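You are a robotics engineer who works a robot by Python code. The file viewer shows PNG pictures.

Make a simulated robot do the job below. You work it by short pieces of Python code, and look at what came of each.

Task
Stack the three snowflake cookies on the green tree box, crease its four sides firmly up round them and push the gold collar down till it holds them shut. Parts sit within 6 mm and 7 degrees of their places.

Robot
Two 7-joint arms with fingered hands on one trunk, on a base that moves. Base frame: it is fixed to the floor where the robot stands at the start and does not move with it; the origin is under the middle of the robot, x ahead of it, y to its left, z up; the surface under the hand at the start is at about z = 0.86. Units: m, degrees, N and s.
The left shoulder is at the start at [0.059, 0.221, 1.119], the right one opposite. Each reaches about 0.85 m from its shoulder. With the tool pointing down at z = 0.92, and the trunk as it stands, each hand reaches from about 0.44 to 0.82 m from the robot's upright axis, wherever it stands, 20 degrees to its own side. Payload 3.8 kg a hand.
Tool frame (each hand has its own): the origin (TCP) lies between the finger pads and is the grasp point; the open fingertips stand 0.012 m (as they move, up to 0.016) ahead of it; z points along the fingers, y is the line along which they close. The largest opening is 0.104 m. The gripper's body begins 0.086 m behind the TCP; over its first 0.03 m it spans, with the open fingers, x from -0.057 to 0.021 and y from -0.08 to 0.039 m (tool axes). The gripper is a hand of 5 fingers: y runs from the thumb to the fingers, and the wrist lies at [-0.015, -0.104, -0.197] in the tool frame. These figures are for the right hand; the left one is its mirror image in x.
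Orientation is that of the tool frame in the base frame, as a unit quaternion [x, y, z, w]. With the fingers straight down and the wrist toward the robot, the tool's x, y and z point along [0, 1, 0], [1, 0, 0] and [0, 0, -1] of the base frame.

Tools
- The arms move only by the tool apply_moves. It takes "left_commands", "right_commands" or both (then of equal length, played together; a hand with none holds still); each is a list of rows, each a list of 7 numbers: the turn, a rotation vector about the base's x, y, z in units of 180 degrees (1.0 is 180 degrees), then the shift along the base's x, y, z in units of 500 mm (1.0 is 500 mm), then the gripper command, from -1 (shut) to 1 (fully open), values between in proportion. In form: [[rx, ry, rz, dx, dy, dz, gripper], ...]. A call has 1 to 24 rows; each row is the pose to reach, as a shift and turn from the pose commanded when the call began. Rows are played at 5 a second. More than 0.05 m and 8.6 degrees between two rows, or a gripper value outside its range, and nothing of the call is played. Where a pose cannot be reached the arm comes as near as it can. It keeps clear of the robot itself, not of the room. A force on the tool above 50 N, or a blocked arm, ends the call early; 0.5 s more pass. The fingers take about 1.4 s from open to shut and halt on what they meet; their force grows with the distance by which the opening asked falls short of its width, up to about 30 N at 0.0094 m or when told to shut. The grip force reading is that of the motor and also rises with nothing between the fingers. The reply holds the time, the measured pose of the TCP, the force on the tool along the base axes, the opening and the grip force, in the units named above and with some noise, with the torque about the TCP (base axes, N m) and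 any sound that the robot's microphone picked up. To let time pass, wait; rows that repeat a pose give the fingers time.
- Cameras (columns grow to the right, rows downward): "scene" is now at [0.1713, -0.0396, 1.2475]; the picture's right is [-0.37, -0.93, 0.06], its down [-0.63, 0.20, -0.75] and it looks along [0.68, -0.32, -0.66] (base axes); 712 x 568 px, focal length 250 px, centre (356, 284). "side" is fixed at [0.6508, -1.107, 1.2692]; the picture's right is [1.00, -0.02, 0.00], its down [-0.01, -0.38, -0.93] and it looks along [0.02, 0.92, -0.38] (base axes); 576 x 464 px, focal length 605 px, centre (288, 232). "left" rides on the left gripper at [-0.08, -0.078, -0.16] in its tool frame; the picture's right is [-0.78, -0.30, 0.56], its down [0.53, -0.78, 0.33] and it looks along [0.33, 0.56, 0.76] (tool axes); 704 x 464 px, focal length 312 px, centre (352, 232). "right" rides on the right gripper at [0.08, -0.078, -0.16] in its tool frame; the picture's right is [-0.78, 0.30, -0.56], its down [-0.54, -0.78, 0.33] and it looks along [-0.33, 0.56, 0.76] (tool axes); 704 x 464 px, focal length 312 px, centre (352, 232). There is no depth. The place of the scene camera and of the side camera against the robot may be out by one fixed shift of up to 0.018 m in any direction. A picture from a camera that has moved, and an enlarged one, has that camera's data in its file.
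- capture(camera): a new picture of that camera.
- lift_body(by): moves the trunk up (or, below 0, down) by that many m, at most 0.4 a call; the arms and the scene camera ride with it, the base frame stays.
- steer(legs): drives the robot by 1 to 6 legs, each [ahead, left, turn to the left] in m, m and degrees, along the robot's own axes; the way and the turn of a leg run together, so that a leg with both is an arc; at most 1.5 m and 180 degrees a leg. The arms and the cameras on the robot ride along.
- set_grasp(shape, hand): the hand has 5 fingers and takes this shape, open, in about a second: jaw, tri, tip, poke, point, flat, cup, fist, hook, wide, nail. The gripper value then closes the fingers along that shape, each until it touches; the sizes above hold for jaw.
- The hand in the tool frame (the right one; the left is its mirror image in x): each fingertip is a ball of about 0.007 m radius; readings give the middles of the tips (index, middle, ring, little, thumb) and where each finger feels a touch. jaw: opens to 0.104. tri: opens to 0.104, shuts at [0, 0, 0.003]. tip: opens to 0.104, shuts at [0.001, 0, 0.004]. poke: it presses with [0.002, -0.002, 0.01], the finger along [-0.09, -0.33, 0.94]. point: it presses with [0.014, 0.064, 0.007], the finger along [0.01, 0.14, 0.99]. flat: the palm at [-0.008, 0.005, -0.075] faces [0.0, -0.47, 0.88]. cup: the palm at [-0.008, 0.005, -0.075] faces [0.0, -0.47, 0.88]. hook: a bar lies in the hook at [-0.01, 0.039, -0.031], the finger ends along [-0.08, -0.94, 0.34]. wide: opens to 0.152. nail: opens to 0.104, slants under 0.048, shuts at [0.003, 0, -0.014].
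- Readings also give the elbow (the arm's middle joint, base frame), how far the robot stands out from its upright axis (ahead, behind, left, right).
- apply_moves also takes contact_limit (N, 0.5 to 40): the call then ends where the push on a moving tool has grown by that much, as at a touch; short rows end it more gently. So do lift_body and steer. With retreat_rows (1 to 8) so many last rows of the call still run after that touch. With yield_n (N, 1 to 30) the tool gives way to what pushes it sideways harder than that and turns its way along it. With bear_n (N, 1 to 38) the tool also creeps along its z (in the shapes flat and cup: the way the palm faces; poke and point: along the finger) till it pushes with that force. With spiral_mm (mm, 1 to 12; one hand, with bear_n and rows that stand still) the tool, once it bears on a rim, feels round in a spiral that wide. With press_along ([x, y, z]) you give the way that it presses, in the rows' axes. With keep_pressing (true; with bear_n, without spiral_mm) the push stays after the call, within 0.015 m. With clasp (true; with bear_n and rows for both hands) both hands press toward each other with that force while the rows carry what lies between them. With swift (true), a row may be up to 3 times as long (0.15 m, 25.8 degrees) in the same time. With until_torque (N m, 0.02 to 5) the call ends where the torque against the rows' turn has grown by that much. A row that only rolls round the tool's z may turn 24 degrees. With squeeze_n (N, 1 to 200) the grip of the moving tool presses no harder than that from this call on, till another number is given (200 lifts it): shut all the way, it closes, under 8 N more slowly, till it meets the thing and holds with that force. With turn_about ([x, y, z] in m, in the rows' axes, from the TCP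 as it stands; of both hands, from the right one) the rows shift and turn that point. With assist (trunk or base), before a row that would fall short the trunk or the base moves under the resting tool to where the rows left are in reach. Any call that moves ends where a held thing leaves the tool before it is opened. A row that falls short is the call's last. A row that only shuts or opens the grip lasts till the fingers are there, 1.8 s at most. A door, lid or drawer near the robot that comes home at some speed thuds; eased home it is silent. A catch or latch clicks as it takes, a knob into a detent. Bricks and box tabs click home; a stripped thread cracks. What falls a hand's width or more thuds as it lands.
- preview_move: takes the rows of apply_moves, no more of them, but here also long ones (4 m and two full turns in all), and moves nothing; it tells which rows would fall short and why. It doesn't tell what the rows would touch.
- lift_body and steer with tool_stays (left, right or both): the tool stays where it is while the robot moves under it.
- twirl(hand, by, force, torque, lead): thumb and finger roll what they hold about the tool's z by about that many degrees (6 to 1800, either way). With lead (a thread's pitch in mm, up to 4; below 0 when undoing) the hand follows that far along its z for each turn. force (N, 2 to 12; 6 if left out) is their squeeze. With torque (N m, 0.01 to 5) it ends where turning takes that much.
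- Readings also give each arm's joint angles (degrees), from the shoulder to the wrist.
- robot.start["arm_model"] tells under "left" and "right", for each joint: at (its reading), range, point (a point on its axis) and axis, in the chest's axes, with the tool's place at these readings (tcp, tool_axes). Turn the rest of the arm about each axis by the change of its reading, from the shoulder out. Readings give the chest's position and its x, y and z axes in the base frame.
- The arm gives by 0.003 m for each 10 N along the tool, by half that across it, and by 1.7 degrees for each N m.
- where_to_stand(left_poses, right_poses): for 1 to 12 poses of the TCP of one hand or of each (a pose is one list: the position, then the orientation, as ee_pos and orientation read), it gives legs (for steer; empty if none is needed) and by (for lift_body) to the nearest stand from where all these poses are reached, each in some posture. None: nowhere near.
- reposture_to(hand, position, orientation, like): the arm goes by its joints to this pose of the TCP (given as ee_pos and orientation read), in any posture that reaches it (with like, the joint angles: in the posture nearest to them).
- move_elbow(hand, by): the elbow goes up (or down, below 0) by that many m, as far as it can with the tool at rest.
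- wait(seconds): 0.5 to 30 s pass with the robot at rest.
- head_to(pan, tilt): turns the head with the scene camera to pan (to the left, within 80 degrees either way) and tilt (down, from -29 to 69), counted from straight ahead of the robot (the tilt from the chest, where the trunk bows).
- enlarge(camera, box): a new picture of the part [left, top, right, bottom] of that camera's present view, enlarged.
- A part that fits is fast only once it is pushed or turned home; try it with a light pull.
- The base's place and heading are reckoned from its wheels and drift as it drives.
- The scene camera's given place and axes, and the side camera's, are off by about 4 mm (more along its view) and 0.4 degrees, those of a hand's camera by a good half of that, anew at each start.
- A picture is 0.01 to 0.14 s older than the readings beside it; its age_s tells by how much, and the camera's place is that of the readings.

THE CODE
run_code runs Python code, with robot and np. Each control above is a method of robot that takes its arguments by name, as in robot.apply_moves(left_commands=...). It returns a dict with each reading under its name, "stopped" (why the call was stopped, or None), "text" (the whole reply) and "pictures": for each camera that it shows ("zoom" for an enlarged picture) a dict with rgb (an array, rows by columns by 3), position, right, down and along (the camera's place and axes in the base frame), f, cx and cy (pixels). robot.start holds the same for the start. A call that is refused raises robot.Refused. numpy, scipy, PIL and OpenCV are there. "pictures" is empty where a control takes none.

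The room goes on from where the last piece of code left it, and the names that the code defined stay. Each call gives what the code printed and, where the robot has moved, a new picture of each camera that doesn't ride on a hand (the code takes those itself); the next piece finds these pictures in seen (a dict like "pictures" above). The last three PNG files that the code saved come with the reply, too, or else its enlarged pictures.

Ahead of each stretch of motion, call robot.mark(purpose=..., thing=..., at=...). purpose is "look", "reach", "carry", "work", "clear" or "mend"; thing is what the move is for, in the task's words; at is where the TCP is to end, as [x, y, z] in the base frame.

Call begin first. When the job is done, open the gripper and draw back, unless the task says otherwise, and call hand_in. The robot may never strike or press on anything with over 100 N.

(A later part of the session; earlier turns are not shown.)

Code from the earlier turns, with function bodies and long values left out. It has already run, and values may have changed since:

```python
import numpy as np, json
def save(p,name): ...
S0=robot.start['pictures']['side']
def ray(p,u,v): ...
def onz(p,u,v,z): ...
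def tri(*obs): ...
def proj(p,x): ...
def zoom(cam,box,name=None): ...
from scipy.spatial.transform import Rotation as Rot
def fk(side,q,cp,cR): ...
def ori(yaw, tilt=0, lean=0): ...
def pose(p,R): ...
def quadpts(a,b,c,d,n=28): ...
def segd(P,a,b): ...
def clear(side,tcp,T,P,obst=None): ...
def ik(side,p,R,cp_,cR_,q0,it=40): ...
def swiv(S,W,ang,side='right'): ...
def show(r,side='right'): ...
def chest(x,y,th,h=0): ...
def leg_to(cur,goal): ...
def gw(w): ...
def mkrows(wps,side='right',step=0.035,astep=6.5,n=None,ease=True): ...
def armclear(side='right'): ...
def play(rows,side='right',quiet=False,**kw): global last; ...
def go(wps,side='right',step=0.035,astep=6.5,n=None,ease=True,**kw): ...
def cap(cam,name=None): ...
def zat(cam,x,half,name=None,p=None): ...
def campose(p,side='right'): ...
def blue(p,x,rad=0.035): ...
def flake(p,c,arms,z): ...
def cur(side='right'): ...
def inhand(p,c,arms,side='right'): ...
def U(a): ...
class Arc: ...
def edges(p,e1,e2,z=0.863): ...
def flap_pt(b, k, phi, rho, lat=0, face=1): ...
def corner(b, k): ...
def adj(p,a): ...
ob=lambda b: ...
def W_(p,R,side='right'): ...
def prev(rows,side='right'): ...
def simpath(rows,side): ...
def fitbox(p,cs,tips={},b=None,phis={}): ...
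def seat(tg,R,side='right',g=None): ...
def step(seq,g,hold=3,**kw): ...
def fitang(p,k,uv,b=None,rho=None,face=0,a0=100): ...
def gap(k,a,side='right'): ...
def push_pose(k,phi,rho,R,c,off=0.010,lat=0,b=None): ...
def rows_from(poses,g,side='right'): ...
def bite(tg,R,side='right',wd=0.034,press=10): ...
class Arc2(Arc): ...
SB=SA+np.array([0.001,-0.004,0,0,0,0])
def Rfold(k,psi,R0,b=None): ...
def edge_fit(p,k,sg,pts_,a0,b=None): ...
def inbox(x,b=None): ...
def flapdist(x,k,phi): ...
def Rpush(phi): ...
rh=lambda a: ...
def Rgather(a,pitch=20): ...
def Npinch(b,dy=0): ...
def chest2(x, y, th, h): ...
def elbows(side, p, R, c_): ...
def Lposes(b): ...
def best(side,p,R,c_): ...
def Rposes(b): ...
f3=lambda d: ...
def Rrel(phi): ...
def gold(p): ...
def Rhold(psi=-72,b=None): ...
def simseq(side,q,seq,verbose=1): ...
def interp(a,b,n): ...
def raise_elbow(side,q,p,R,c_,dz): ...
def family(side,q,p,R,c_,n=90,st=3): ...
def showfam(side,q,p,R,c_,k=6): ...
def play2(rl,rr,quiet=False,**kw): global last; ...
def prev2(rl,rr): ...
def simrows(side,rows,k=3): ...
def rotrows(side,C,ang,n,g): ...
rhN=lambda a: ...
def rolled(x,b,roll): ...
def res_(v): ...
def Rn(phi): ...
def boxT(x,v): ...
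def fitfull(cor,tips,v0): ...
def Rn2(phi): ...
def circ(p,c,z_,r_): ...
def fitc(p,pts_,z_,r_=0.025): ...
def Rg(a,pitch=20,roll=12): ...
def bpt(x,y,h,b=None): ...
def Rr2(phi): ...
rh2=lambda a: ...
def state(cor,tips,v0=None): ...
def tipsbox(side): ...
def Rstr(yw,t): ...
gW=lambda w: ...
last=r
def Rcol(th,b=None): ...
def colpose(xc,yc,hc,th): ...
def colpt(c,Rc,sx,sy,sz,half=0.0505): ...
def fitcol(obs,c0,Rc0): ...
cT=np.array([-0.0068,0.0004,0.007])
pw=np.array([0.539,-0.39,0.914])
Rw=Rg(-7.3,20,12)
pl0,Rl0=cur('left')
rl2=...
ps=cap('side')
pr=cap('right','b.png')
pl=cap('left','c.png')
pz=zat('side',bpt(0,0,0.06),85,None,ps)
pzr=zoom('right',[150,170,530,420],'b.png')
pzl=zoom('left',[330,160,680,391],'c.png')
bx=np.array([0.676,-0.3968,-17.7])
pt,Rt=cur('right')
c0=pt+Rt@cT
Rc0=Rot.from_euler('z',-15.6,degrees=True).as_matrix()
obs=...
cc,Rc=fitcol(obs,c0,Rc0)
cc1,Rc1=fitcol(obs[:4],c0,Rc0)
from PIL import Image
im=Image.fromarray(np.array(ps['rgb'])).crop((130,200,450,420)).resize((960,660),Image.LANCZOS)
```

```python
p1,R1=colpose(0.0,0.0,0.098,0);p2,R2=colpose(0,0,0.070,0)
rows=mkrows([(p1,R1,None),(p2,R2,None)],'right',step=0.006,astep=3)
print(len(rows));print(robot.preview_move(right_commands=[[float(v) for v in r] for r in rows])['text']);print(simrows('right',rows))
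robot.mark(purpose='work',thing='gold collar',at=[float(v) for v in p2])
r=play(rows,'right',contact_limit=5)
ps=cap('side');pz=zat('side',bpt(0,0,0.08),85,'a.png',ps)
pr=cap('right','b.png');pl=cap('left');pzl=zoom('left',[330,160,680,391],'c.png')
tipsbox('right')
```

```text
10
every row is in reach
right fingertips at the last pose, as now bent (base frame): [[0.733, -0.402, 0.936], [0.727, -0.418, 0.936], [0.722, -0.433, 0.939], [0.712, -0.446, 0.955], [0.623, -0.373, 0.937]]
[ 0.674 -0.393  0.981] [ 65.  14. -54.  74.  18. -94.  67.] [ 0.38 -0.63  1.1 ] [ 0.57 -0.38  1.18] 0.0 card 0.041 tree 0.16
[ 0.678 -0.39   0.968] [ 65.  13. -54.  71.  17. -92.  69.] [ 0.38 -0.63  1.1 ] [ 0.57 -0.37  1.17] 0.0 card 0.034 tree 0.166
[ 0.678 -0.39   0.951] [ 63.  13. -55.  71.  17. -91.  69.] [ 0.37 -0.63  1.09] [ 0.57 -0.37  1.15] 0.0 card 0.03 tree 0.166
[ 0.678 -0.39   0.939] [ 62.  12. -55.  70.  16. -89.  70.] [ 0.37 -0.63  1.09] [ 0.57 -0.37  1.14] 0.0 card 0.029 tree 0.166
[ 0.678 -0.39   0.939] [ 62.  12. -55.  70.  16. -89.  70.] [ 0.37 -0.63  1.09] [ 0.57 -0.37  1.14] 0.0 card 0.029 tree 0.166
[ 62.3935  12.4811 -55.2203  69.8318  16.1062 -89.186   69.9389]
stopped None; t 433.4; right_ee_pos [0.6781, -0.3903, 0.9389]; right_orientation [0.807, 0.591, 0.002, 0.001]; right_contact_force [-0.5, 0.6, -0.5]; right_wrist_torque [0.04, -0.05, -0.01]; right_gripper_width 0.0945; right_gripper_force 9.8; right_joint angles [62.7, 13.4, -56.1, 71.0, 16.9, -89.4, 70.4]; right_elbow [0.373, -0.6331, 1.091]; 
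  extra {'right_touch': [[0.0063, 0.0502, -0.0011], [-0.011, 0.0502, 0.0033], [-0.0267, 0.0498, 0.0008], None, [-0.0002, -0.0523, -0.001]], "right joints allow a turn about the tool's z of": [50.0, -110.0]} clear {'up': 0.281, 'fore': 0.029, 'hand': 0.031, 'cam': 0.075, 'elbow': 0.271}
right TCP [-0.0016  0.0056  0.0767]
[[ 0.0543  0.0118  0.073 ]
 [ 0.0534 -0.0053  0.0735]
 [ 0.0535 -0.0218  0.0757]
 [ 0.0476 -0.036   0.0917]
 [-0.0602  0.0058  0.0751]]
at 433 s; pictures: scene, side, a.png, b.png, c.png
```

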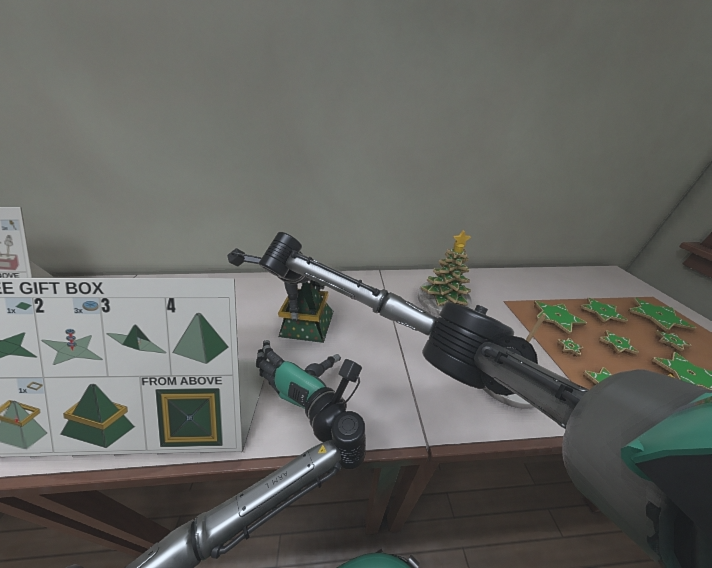

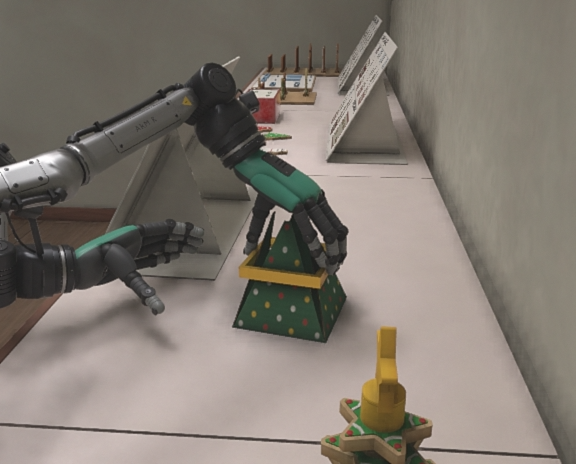

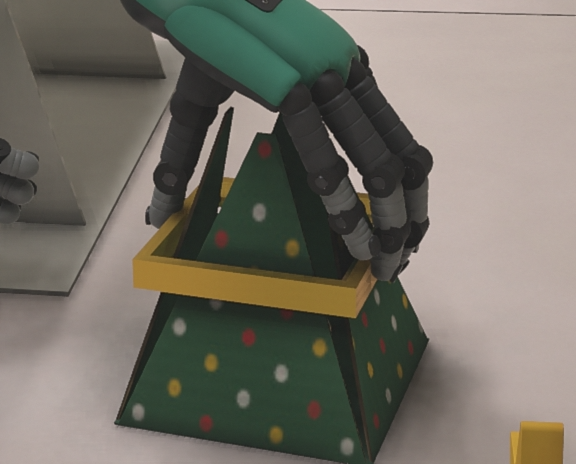

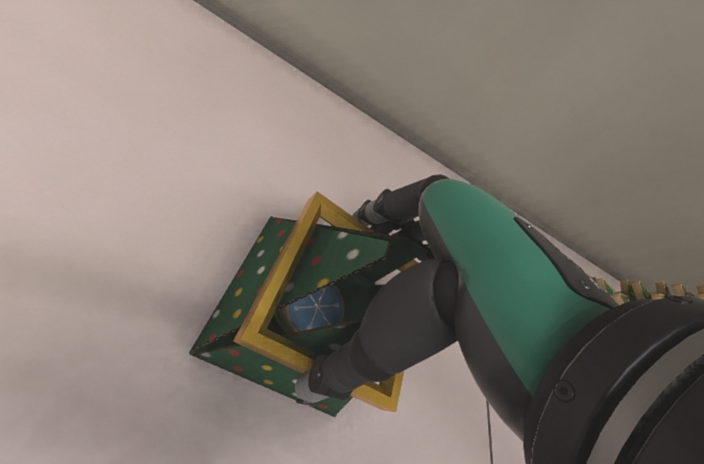

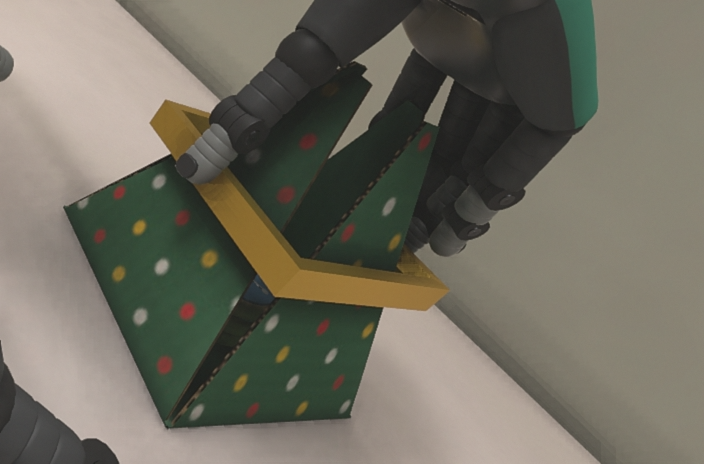

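```python
p2,R2=colpose(0.0005,0.0005,0.057,0)
rows=mkrows([(p2,R2,None)],'right',step=0.003,astep=3)
robot.mark(purpose='work',thing='gold collar',at=[float(v) for v in p2])
r=play(rows,'right',contact_limit=3)
ps=cap('side');pz=zat('side',bpt(0,0,0.08),85,'a.png',ps)
pr=cap('right');pzr=zoom('right',[150,170,530,420],'b.png');pl=cap('left');pzl=zoom('left',[330,160,680,391],'c.png')
tipsbox('right')
```

```text
stopped None; t 435.0; right_ee_pos [0.6812, -0.3897, 0.9267]; right_orientation [0.807, 0.591, 0.002, 0.001]; right_contact_force [0.6, -0.4, -1.0]; right_wrist_torque [0.05, 0.03, -0.02]; right_gripper_width 0.0962; right_gripper_force 10.4; right_joint angles [62.1, 12.8, -56.4, 69.2, 16.3, -87.6, 70.6]; right_elbow [0.3695, -0.6295, 1.086]; 
  extra {'right_touch': [[0.0059, 0.0502, -0.0002], [-0.012, 0.0506, 0.0043], [-0.0269, 0.0496, 0.0015], None, [-0.0003, -0.0522, -0.0006]], "right joints allow a turn about the tool's z of": [40.0, -110.0]} clear {'up': 0.279, 'fore': 0.031, 'hand': 0.033, 'cam': 0.082, 'elbow': 0.269}
right TCP [0.0014 0.0075 0.0658]
[[ 0.0573  0.0137  0.0622]
 [ 0.0561 -0.0045  0.0619]
 [ 0.0566 -0.0199  0.0649]
 [ 0.0507 -0.0341  0.0807]
 [-0.0572  0.0077  0.0641]]
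at 435 s; pictures: scene, side, a.png, b.png, c.png
```

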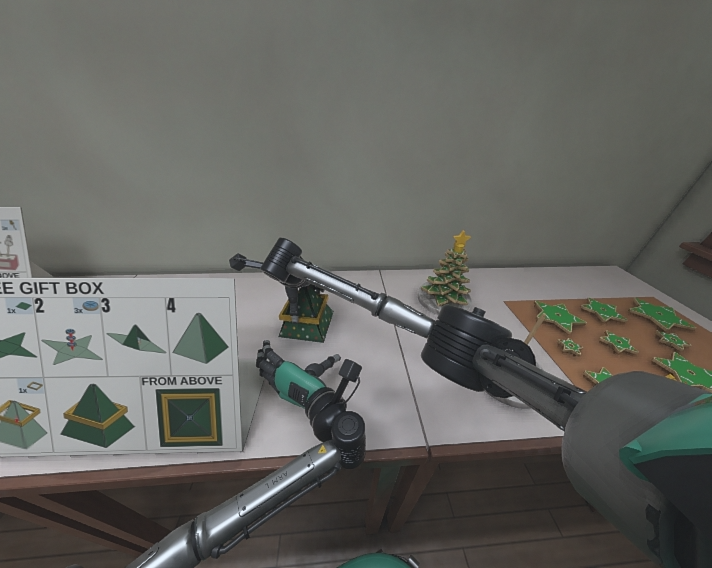

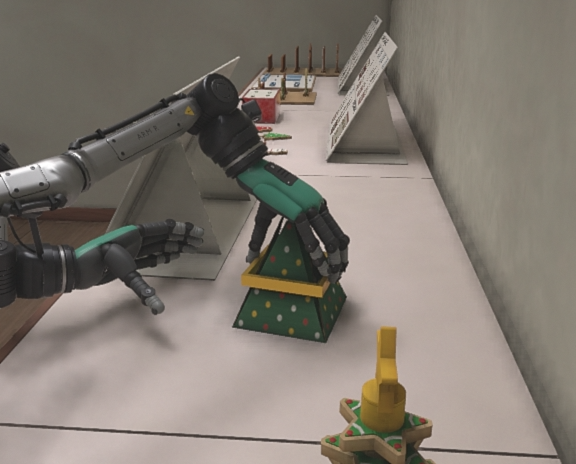

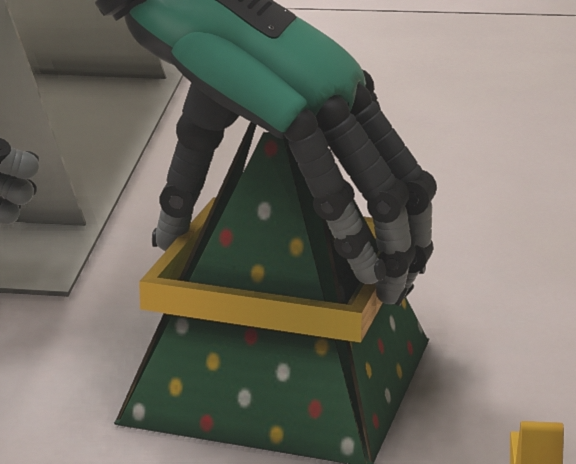

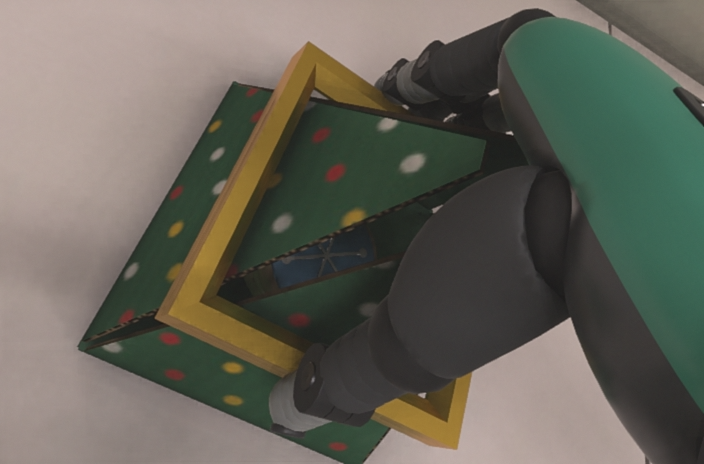

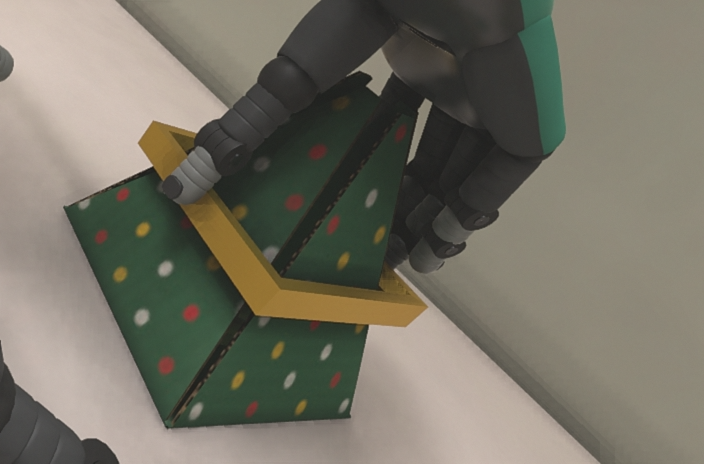

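```python
pt,Rt=cur('right');pt=np.array(last['right_ee_pos'])
p0,R0_=cur('right')
g1=gW(0.111)
d=np.array([0,0,0.017])-U(bx[2]+90)*0.004
rows=[[0,0,0,0,0,0,g1]]*2+[[0,0,0,*(d*s/0.5),g1] for s in (0.2,0.6,1.0)]
robot.mark(purpose='reach',thing='gold collar',at=[float(v) for v in pt+d])
r=play(rows,'right')
ps=cap('side');pz=zat('side',bpt(0,0,0.08),85,'a.png',ps)
pr=cap('right');pzr=zoom('right',[150,170,530,420],'b.png');pl=cap('left');pzl=zoom('left',[330,160,680,391],'c.png')
tipsbox('right')
```

```text
stopped None; t 438.2; right_ee_pos [0.6777, -0.394, 0.9435]; right_orientation [0.807, 0.591, 0.002, 0.001]; right_contact_force [-0.1, -0.9, 0.4]; right_wrist_torque [-0.01, 0.01, 0.02]; right_gripper_width 0.107; right_gripper_force 0.1; right_joint angles [62.8, 13.6, -55.5, 71.6, 16.9, -90.0, 69.9]; right_elbow [0.3758, -0.6312, 1.0907]; 
  extra {"right joints allow a turn about the tool's z of": [50.0, -110.0]} clear {'up': 0.282, 'fore': 0.03, 'hand': 0.032, 'cam': 0.073, 'elbow': 0.272}
right TCP [0.0002 0.0029 0.0829]
[[ 0.0581  0.0078  0.0803]
 [ 0.0632 -0.008   0.0809]
 [ 0.0619 -0.0242  0.0848]
 [ 0.0612 -0.0398  0.1042]
 [-0.0621  0.0031  0.0826]]
at 438 s; pictures: scene, side, a.png, b.png, c.png
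```

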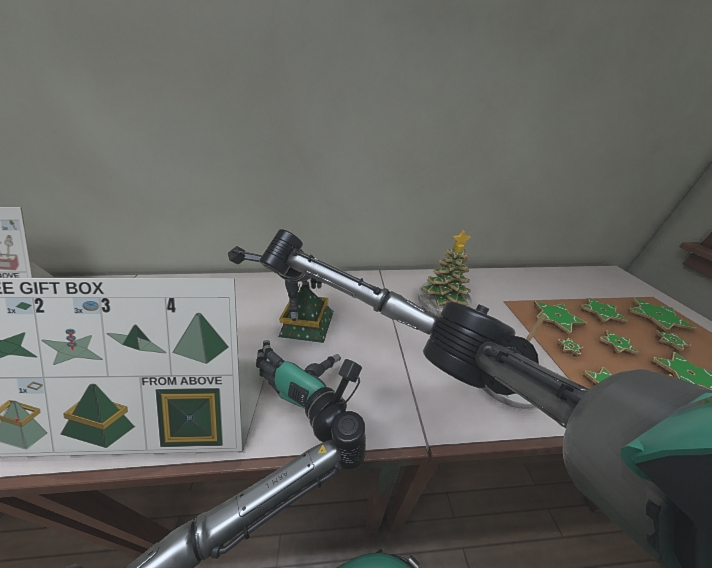

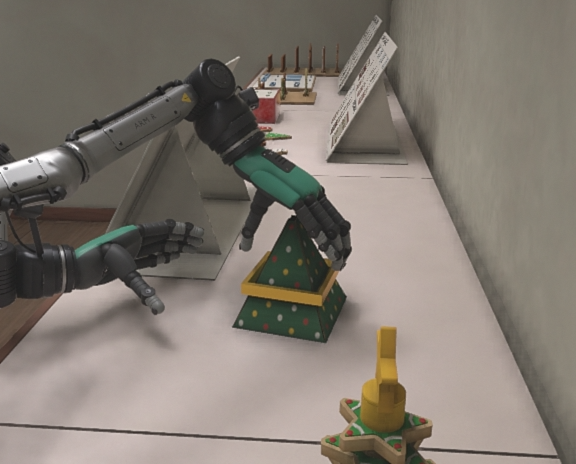

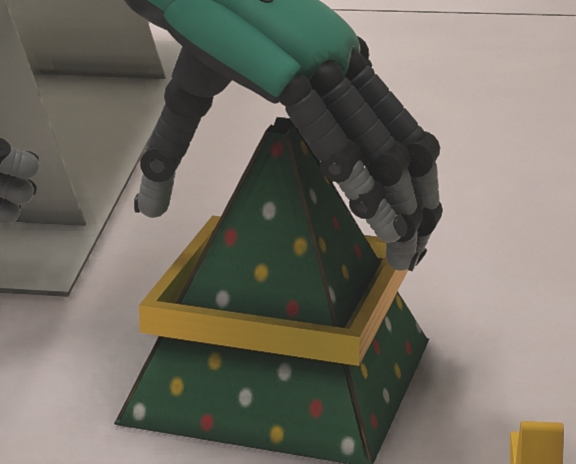

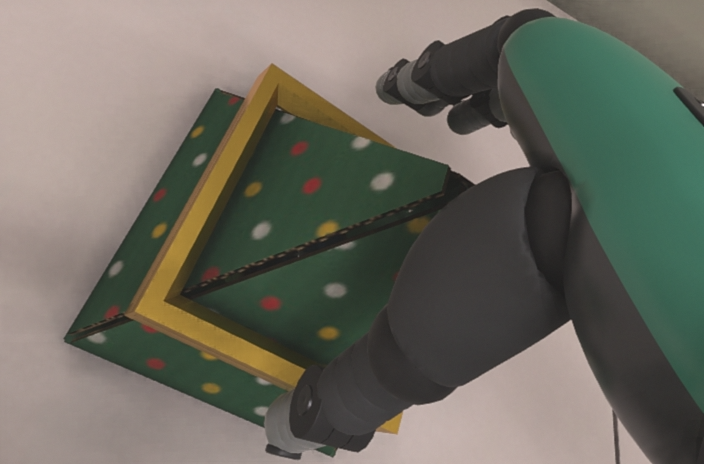

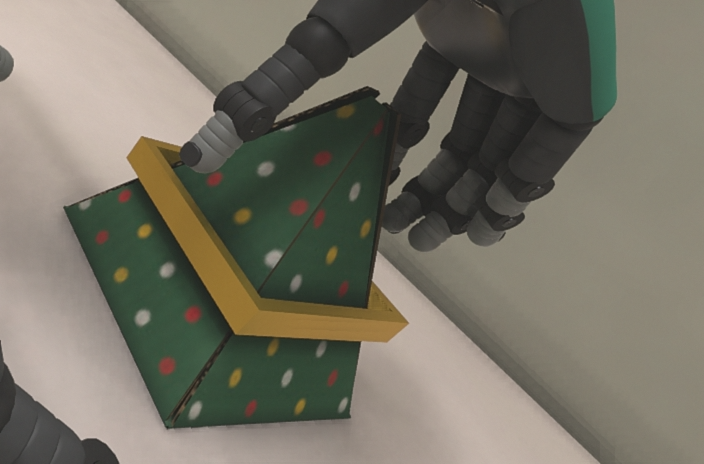

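```python
c0=bpt(0,0,0.048);Rc0=Rot.from_euler('z',-17.7,degrees=True).as_matrix()
obs=[(pzr,(1,1,1),(272,63)),(pzr,(-1,1,1),(134,314)),(pzr,(-1,1,-1),(124,315)),(pzr,(-1,-1,1),(398,434)),
     (pzl,(-1,1,1),(142,136)),(pzl,(-1,1,-1),(127,158)),(pzl,(-1,-1,1),(259,308)),(pzl,(-1,-1,-1),(236,335)),(pzl,(1,-1,1),(408,322)),(pzl,(1,-1,-1),(389,342))]
cc,Rc=fitcol(obs,c0,Rc0)
print(inbox(cc),Rot.from_matrix(Rc).as_euler('zyx',degrees=True))
cc1,Rc1=fitcol(obs[:4],c0,Rc0);print(inbox(cc1),Rot.from_matrix(Rc1).as_euler('zyx',degrees=True))
cc1,Rc1=fitcol(obs[4:],c0,Rc0);print(inbox(cc1),Rot.from_matrix(Rc1).as_euler('zyx',degrees=True))
print(fitbox(pzr,{0:(217,88),1:(64,340)}));print(fitbox(pzl,{1:(65,207),2:(166,428),3:(350,418)}))
zat('side',bpt(0,0,0.11),32,'a.png',ps);zat('right',bpt(0,0,0.105),55,'b.png',pr);zat('left',bpt(0,0,0.11),42,'c.png',pl)
```

```text
[-1.4 -1.  -2.4 -0.5 -2.7  0.6 -2.   1.6  1.6 -0.   1.7 -0.8  2.1  2.6
  2.3  0.2  2.   2.   0.7  0.8]
[0.0002 0.001  0.0504] [-17.8554  -0.0415   0.6151]
[-0.1 -0.2 -0.2 -0.4  0.4  0.4 -0.2  0.1]
[ 0.0015 -0.0007  0.0493] [-17.6236  -0.9013  -1.3192]
[-0.3  0.4 -0.  -0.3 -0.2  1.   0.3 -1.2  0.6  0.5 -0.4 -0.4]
[0.0001 0.0026 0.0494] [-18.0764  -0.1458  -0.2456]
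(array([  0.6762,  -0.3985, -17.961 ]), array([-1. ,  1.5,  0.4, -0.9]))
(array([  0.6736,  -0.3973, -18.246 ]), array([ 0.1,  1.5,  0.4, -0.8, -1.1,  0.5]))
at 438 s; pictures: a.png, b.png, c.png
```

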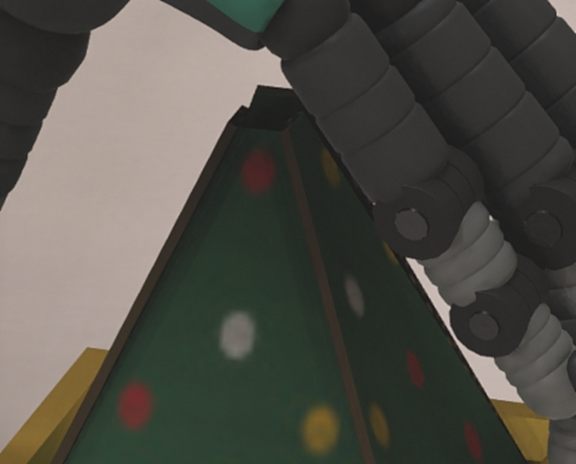

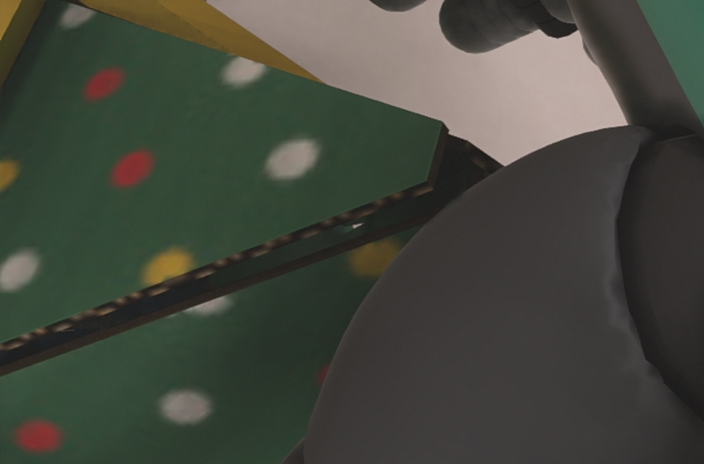

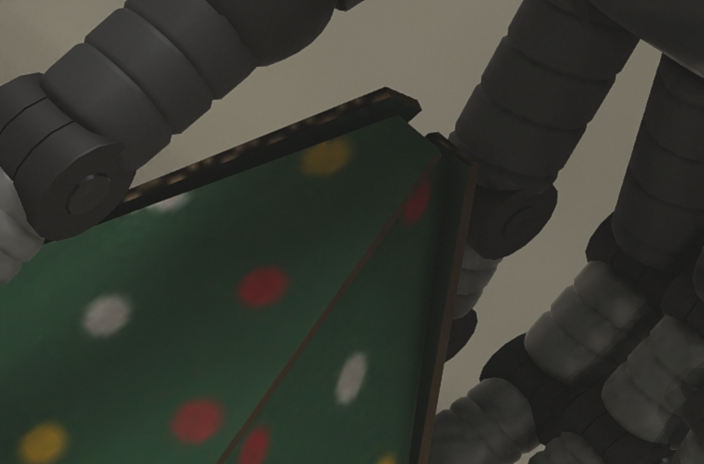

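```python
p0,R0_=cur('right')
g2=gW(0.082)
tg=bpt(0.0008,0.0045,0.0725)
rows=mkrows([(tg,ori(bx[2]),g2)],'right',n=4)
robot.mark(purpose='reach',thing='gold collar',at=[float(v) for v in tg])
r=play(rows,'right')
ps=cap('side');pz=zat('side',bpt(0,0,0.08),85,'a.png',ps)
pr=cap('right');pzr=zoom('right',[150,170,530,420],'b.png');pl=cap('left');pzl=zoom('left',[330,160,680,391],'c.png')
tipsbox('right')
```

```text
stopped None; t 439.4; right_ee_pos [0.6792, -0.3914, 0.9338]; right_orientation [0.808, 0.589, 0.003, -0.001]; right_contact_force [-0.1, 0.0, -0.7]; right_wrist_torque [0.02, 0.03, 0.03]; right_gripper_width 0.0852; right_gripper_force 1.3; right_joint angles [62.2, 13.1, -55.6, 70.1, 16.3, -88.6, 70.5]; right_elbow [0.3714, -0.633, 1.0884]; 
  extra {"right joints allow a turn about the tool's z of": [40.0, -110.0]} clear {'up': 0.28, 'fore': 0.032, 'hand': 0.034, 'cam': 0.08, 'elbow': 0.27}
right TCP [0.0015 0.006  0.0728]
[[ 0.0504  0.0119  0.069 ]
 [ 0.0525 -0.0051  0.0682]
 [ 0.0501 -0.0208  0.0726]
 [ 0.0506 -0.036   0.0883]
 [-0.0476  0.0055  0.0696]]
at 440 s; pictures: scene, side, a.png, b.png, c.png
```

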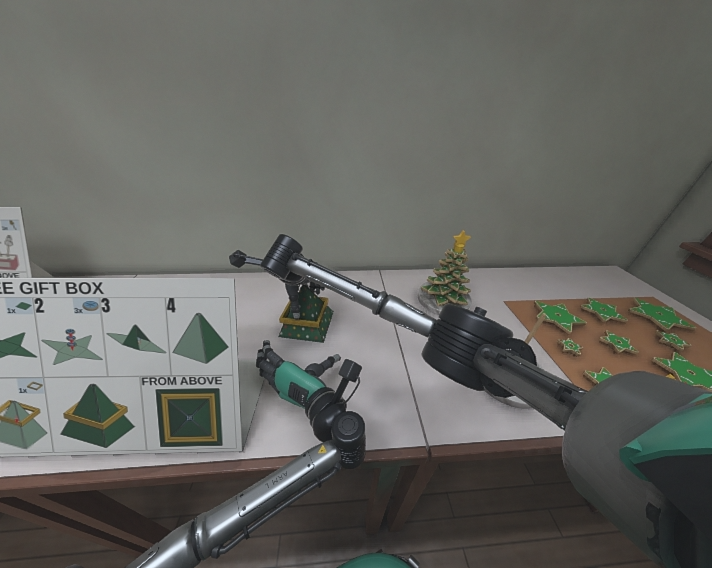

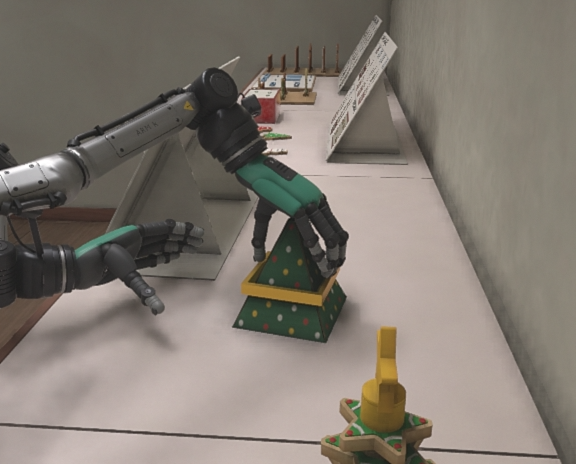

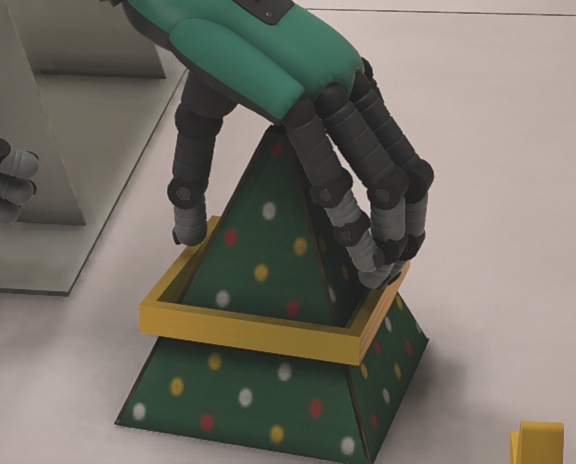

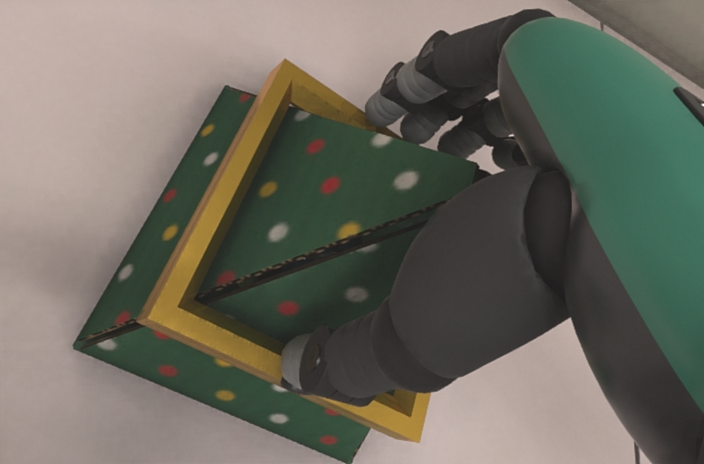

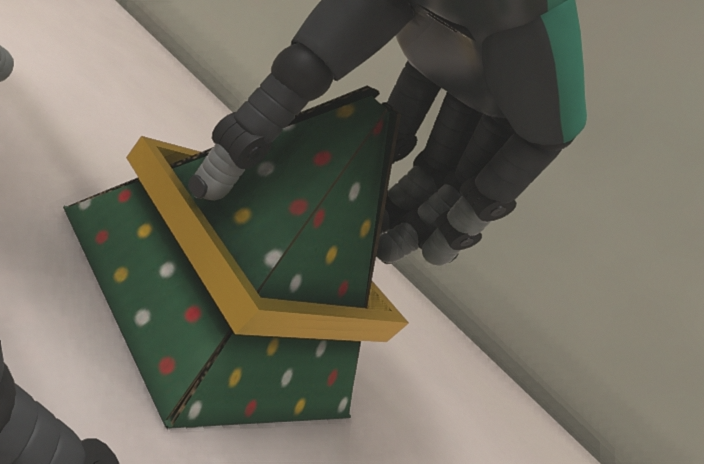

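```python
g2=gW(0.078)
d=-U(bx[2])*0.001-U(bx[2]+90)*0.001
rows=[[0,0,0,*(d/0.5),g2]]*10
robot.mark(purpose='work',thing='gold collar',at=[float(v) for v in bpt(0.0005,0.005,0.065)])
r=play(rows,'right',bear_n=7)
print(r['text'][-600:])
ps=cap('side');pz=zat('side',bpt(0,0,0.08),85,'a.png',ps)
pr=cap('right');pzr=zoom('right',[150,170,530,420],'b.png');pl=cap('left');pzl=zoom('left',[330,160,680,391],'c.png')
tipsbox('right')
```

```text
stopped None; t 441.7; right_ee_pos [0.6797, -0.3912, 0.9271]; right_orientation [0.808, 0.59, 0.006, 0.001]; right_contact_force [0.6, 0.8, 5.8]; right_wrist_torque [0.01, -0.2, 0.0]; right_gripper_width 0.0769; right_gripper_force 0.7; right_joint angles [61.3, 13.2, -55.9, 70.3, 15.6, -87.6, 71.0]; right_elbow [0.3698, -0.6327, 1.083]; 
  extra {'left_mean force': [0.09, 0.05, -0.22], 'right_mean force': [-0.91, -0.09, 4.85], 'right_touch': [[0.0095, 0.0504, 0.0102], None, None, None, [0.0007, -0.0452, 0.0089]], "right joints allow a turn about the tool's z of": [40.0, -110.0]} clear {'up': 0.281, 'fore': 0.03, 'hand': 0.032, 'cam': 0.08, 'elbow': 0.271}
, 0.0009], [-0.0422, 0.0447, -0.0126], [-0.0003, -0.0449, 0.0031]]
right_touch: [[0.0095, 0.0504, 0.0102], -, -, -, [0.0007, -0.0452, 0.0089]]
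right_joint angles: [61.3, 13.2, -55.9, 70.3, 15.6, -87.6, 71.0]
right_elbow: [0.3698, -0.6327, 1.083]
right joints allow a turn about the tool's z of: [40.0, -110.0]
trunk travel left (down, up): [-0.3, 0.157]
robot x, y, heading: [0.042, -0.43, 12.0]
stands out: [0.696, 0.391, 0.358, 0.344]
chest position: [0.0287, -0.4315, 1.228]
chest axes: [[0.9768, 0.204, -0.0655], [-0.2045, 0.9789, -0.0001], [0.0641, 0.0135, 0.9979]]
head pan, tilt: [-21.9, 32.3]
right TCP [-0.0001  0.0071  0.0666]
[[ 0.0462  0.0137  0.0625]
 [ 0.0452 -0.0041  0.0636]
 [ 0.0441 -0.0196  0.066 ]
 [ 0.0445 -0.0352  0.0793]
 [-0.045   0.0068  0.0631]]
at 442 s; pictures: scene, side, a.png, b.png, c.png
```

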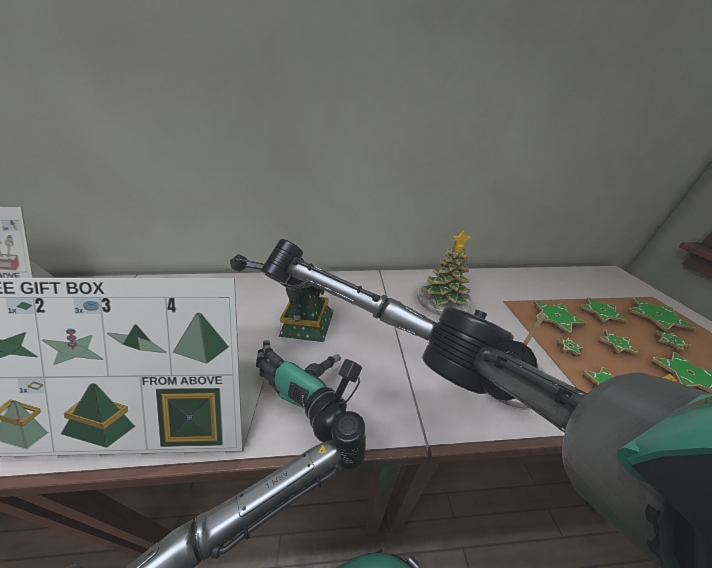

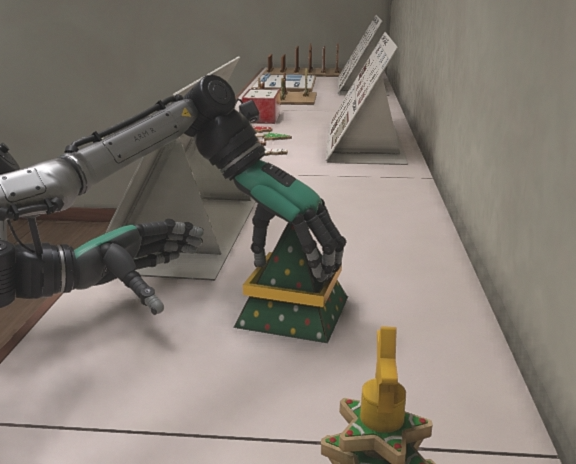

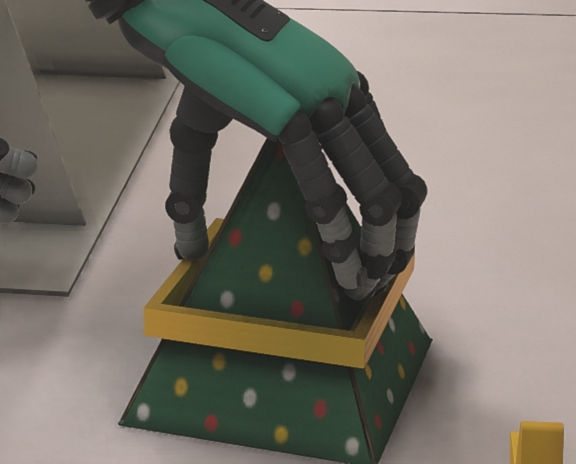

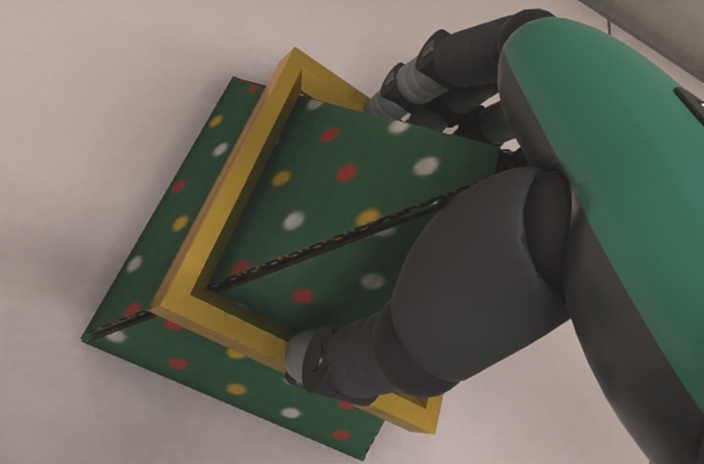

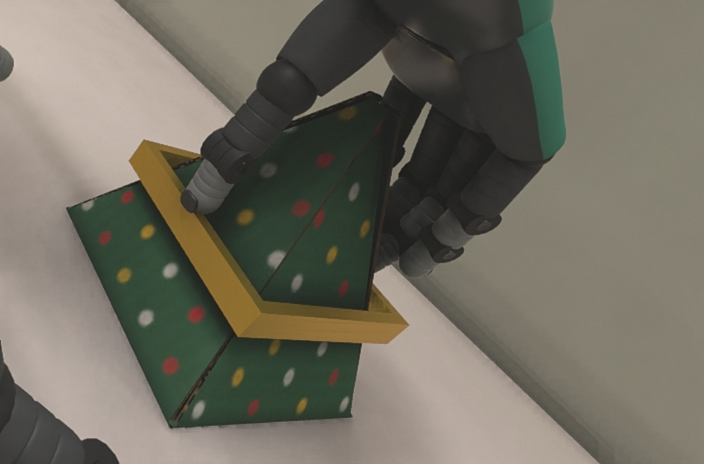

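```python
obs=[(pzr,(1,1,1),(294,46)),(pzr,(-1,1,1),(160,307)),(pzr,(-1,1,-1),(150,308)),(pzr,(-1,-1,1),(434,435)),
     (pzl,(-1,1,1),(145,139)),(pzl,(-1,1,-1),(129,161)),(pzl,(-1,-1,1),(262,311)),(pzl,(-1,-1,-1),(239,337)),(pzl,(1,-1,1),(409,324)),(pzl,(1,-1,-1),(390,344))]
cc1,Rc1=fitcol(obs[:4],c0,Rc0);print(inbox(cc1),Rot.from_matrix(Rc1).as_euler('zyx',degrees=True))
cc1,Rc1=fitcol(obs[4:],c0,Rc0);print(inbox(cc1),Rot.from_matrix(Rc1).as_euler('zyx',degrees=True))
print(fitbox(pzr,{0:(233,75),1:(81,339),2:(364,461)}));print(fitbox(pzl,{1:(67,208),2:(169,428),3:(351,418)}))
zat('side',bpt(0,0,0.06),55,'a.png',ps);zat('right',bpt(0,0,0.095),60,'b.png',pr);zat('left',bpt(0,0,0.11),42,'c.png',pl)
```

```text
[ 0.8  0.3  0.  -0.6 -0.7  1.   0.1 -0.6]
[0.0033 0.0013 0.0485] [-17.5916  -0.5187  -0.6852]
[-0.6  0.4  0.3 -0.4 -0.2  0.8  0.4 -1.   0.5  0.6 -0.4 -0.4]
[0.0019 0.0001 0.0474] [-18.0749   0.0028  -0.3194]
(array([  0.6779,  -0.3969, -17.618 ]), array([ 0.1,  3.8,  1.2,  0.3, -3.2, -2.7]))
(array([  0.6725,  -0.4   , -18.1855]), array([-0.4,  0.2,  0.3, -0.4,  0. ,  0.3]))
at 442 s; pictures: a.png, b.png, c.png
```

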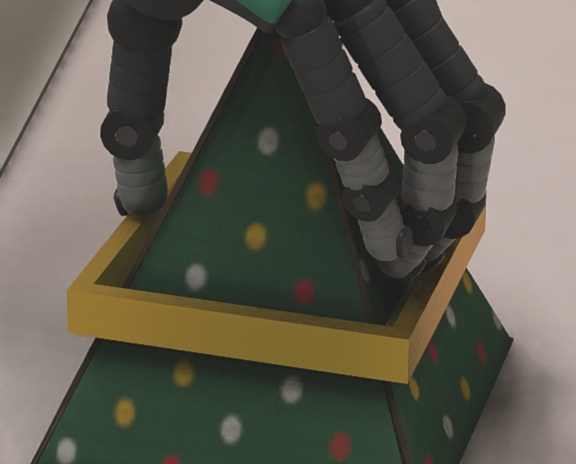

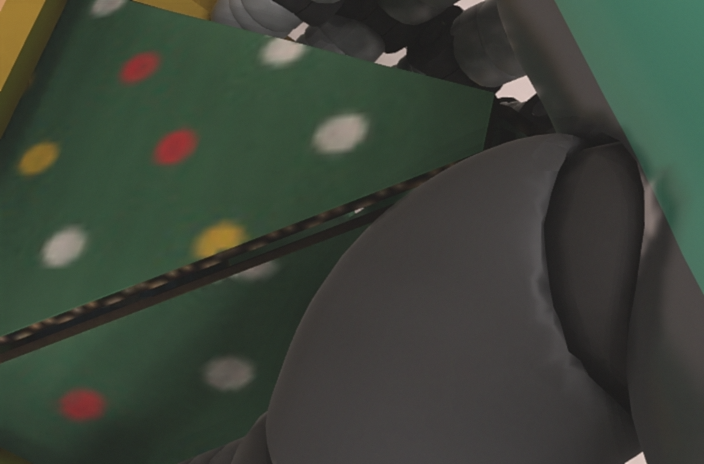

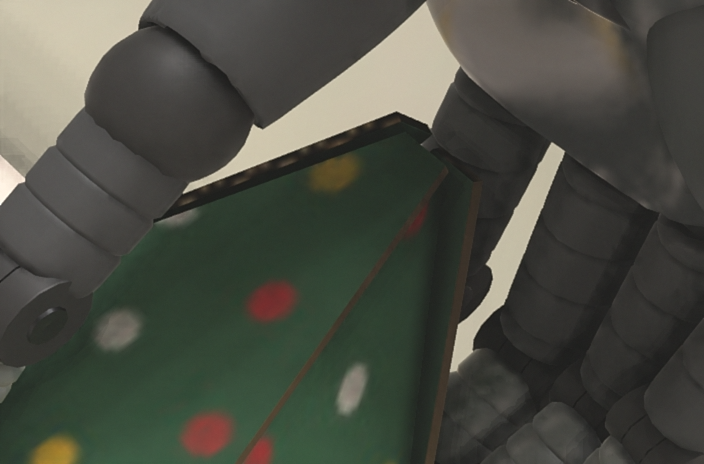

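```python
p0,R0_=cur('right')
up=p0+[0,0,0.092]
fin=np.array([0.62,-0.52,1.07])
Rf=Rot.from_rotvec(U(bx[2]+90)*np.radians(8)).as_matrix()@ori(bx[2]-4)
rr=mkrows([(p0+[0,0,0.02],None,gW(0.09)),(up+U(bx[2])*0.004,R0_,gW(0.13)),(fin,Rf,1.0)],'right',step=0.022)
print(len(rr));print(robot.preview_move(right_commands=[[float(v) for v in r] for r in rr])['text']);print(simrows('right',rr,2))
pl0,Rl0=cur('left')
for tg in ([0.49,-0.40,0.95],[0.48,-0.42,0.96],[0.50,-0.43,0.97]):
    rl=mkrows([(np.array(tg),Rl0,1.0)],'left',n=6)
    print(tg,robot.preview_move(left_commands=[[float(v) for v in r] for r in rl])['text']);print(simrows('left',rl,2))
```

```text
14
every row is in reach
right fingertips at the last pose, as now bent (base frame): [[0.665, -0.533, 1.053], [0.657, -0.549, 1.054], [0.652, -0.564, 1.057], [0.648, -0.578, 1.071], [0.579, -0.505, 1.068]]
[ 0.678 -0.39   0.94 ] [ 62.  13. -55.  71.  16. -89.  71.] [ 0.37 -0.63  1.09] [ 0.57 -0.37  1.14] 0.0 card 0.029 tree 0.163
[ 0.679 -0.39   0.971] [ 65.  13. -54.  73.  17. -93.  69.] [ 0.38 -0.63  1.1 ] [ 0.57 -0.37  1.17] 0.0 card 0.035 tree 0.164
[ 0.682 -0.391  1.012] [ 68.  13. -53.  73.  19. -96.  67.] [ 0.38 -0.63  1.12] [ 0.58 -0.37  1.21] 0.0 card 0.058 tree 0.168
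[ 0.679 -0.398  1.036] [ 70.  14. -51.  75.  20. -99.  66.] [ 0.39 -0.63  1.12] [ 0.57 -0.38  1.23] 0.0 card 0.077 tree 0.166
[ 0.666 -0.427  1.054] [  69.   18.  -49.   81.   23. -104.   65.] [ 0.39 -0.65  1.13] [ 0.57 -0.41  1.25] 0.0 card 0.097 tree 0.144
[ 0.647 -0.467  1.065] [  67.   24.  -45.   88.   27. -109.   64.] [ 0.38 -0.69  1.12] [ 0.56 -0.45  1.27] 0.0 card 0.112 tree 0.115
[ 0.628 -0.505  1.07 ] [  64.   30.  -41.   95.   31. -113.   64.] [ 0.37 -0.72  1.12] [ 0.55 -0.49  1.28] 0.0 card 0.131 tree 0.089
[ 0.62 -0.52  1.07] [  64.   33.  -41.   97.   34. -113.   65.] [ 0.37 -0.73  1.12] [ 0.54 -0.5   1.28] 0.001 card 0.14 tree 0.078
[  63.8992   32.835   -40.8605   96.9805   33.8531 -113.       64.5624]
[0.49, -0.4, 0.95] every row is in reach
left fingertips at the last pose, as now bent (base frame): [[0.501, -0.328, 0.972], [0.497, -0.323, 0.956], [0.489, -0.318, 0.942], [0.464, -0.317, 0.933], [0.468, -0.472, 0.937]]
[ 0.533 -0.391  0.92 ] [ 38.   7. -83.  90. -46. -97. 161.] [ 0.19 -0.17  0.99] [ 0.32 -0.46  0.95] 0.0 card 0.06 tree 0.351
[ 0.514 -0.395  0.933] [  38.    8.  -83.   95.  -47. -100.  159.] [ 0.18 -0.16  0.98] [ 0.31 -0.47  0.97] 0.0 card 0.06 tree 0.353
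[ 0.496 -0.399  0.946] [  37.    8.  -84.   99.  -48. -103.  157.] [ 0.18 -0.16  0.98] [ 0.29 -0.47  0.98] 0.0 card 0.064 tree 0.353
[ 0.49 -0.4   0.95] [  37.    9.  -85.  100.  -48. -104.  156.] [ 0.18 -0.16  0.98] [ 0.28 -0.47  0.98] 0.0 card 0.067 tree 0.353
[  36.9665    8.5476  -84.5986  100.4068  -47.911  -104.4545  156.2551]
[0.48, -0.42, 0.96] every row is in reach
left fingertips at the last pose, as now bent (base frame): [[0.491, -0.348, 0.982], [0.487, -0.343, 0.966], [0.479, -0.338, 0.952], [0.454, -0.337, 0.943], [0.458, -0.492, 0.947]]
[ 0.532 -0.393  0.922] [ 38.   7. -83.  90. -46. -97. 161.] [ 0.19 -0.17  0.99] [ 0.32 -0.47  0.95] 0.0 card 0.062 tree 0.349
[ 0.509 -0.405  0.938] [  38.    6.  -84.   95.  -47. -102.  158.] [ 0.18 -0.17  0.98] [ 0.3  -0.48  0.97] 0.0 card 0.07 tree 0.344
[ 0.487 -0.416  0.955] [  37.    6.  -85.   99.  -48. -106.  156.] [ 0.18 -0.17  0.98] [ 0.28 -0.49  0.99] 0.0 card 0.083 tree 0.338
[ 0.48 -0.42  0.96] [  37.    5.  -86.  100.  -49. -107.  155.] [ 0.18 -0.18  0.98] [ 0.27 -0.49  0.99] 0.0 card 0.089 tree 0.336
[  36.8802    5.3329  -85.5139  100.0619  -48.8689 -106.9811  154.6292]
[0.5, -0.43, 0.97] every row is in reach
left fingertips at the last pose, as now bent (base frame): [[0.511, -0.358, 0.992], [0.507, -0.353, 0.976], [0.499, -0.348, 0.962], [0.474, -0.347, 0.953], [0.478, -0.502, 0.957]]
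[ 0.534 -0.395  0.923] [ 38.   6. -83.  90. -46. -97. 161.] [ 0.19 -0.17  0.99] [ 0.32 -0.47  0.96] 0.0 card 0.063 tree 0.347
[ 0.519 -0.41   0.943] [  39.    5.  -83.   93.  -46. -101.  158.] [ 0.19 -0.18  0.99] [ 0.31 -0.48  0.98] 0.0 card 0.074 tree 0.336
[ 0.505 -0.425  0.963] [  39.    3.  -84.   96.  -47. -104.  155.] [ 0.19 -0.19  0.99] [ 0.3 -0.5  1. ] 0.0 card 0.089 tree 0.326
[ 0.5  -0.43  0.97] [  39.    2.  -84.   97.  -47. -106.  154.] [ 0.19 -0.19  0.99] [ 0.29 -0.5   1.  ] 0.0 card 0.094 tree 0.322
[  38.726     2.4207  -83.8423   96.6142  -47.2879 -105.5718  153.8365]
at 442 s; pictures: scene, side
```

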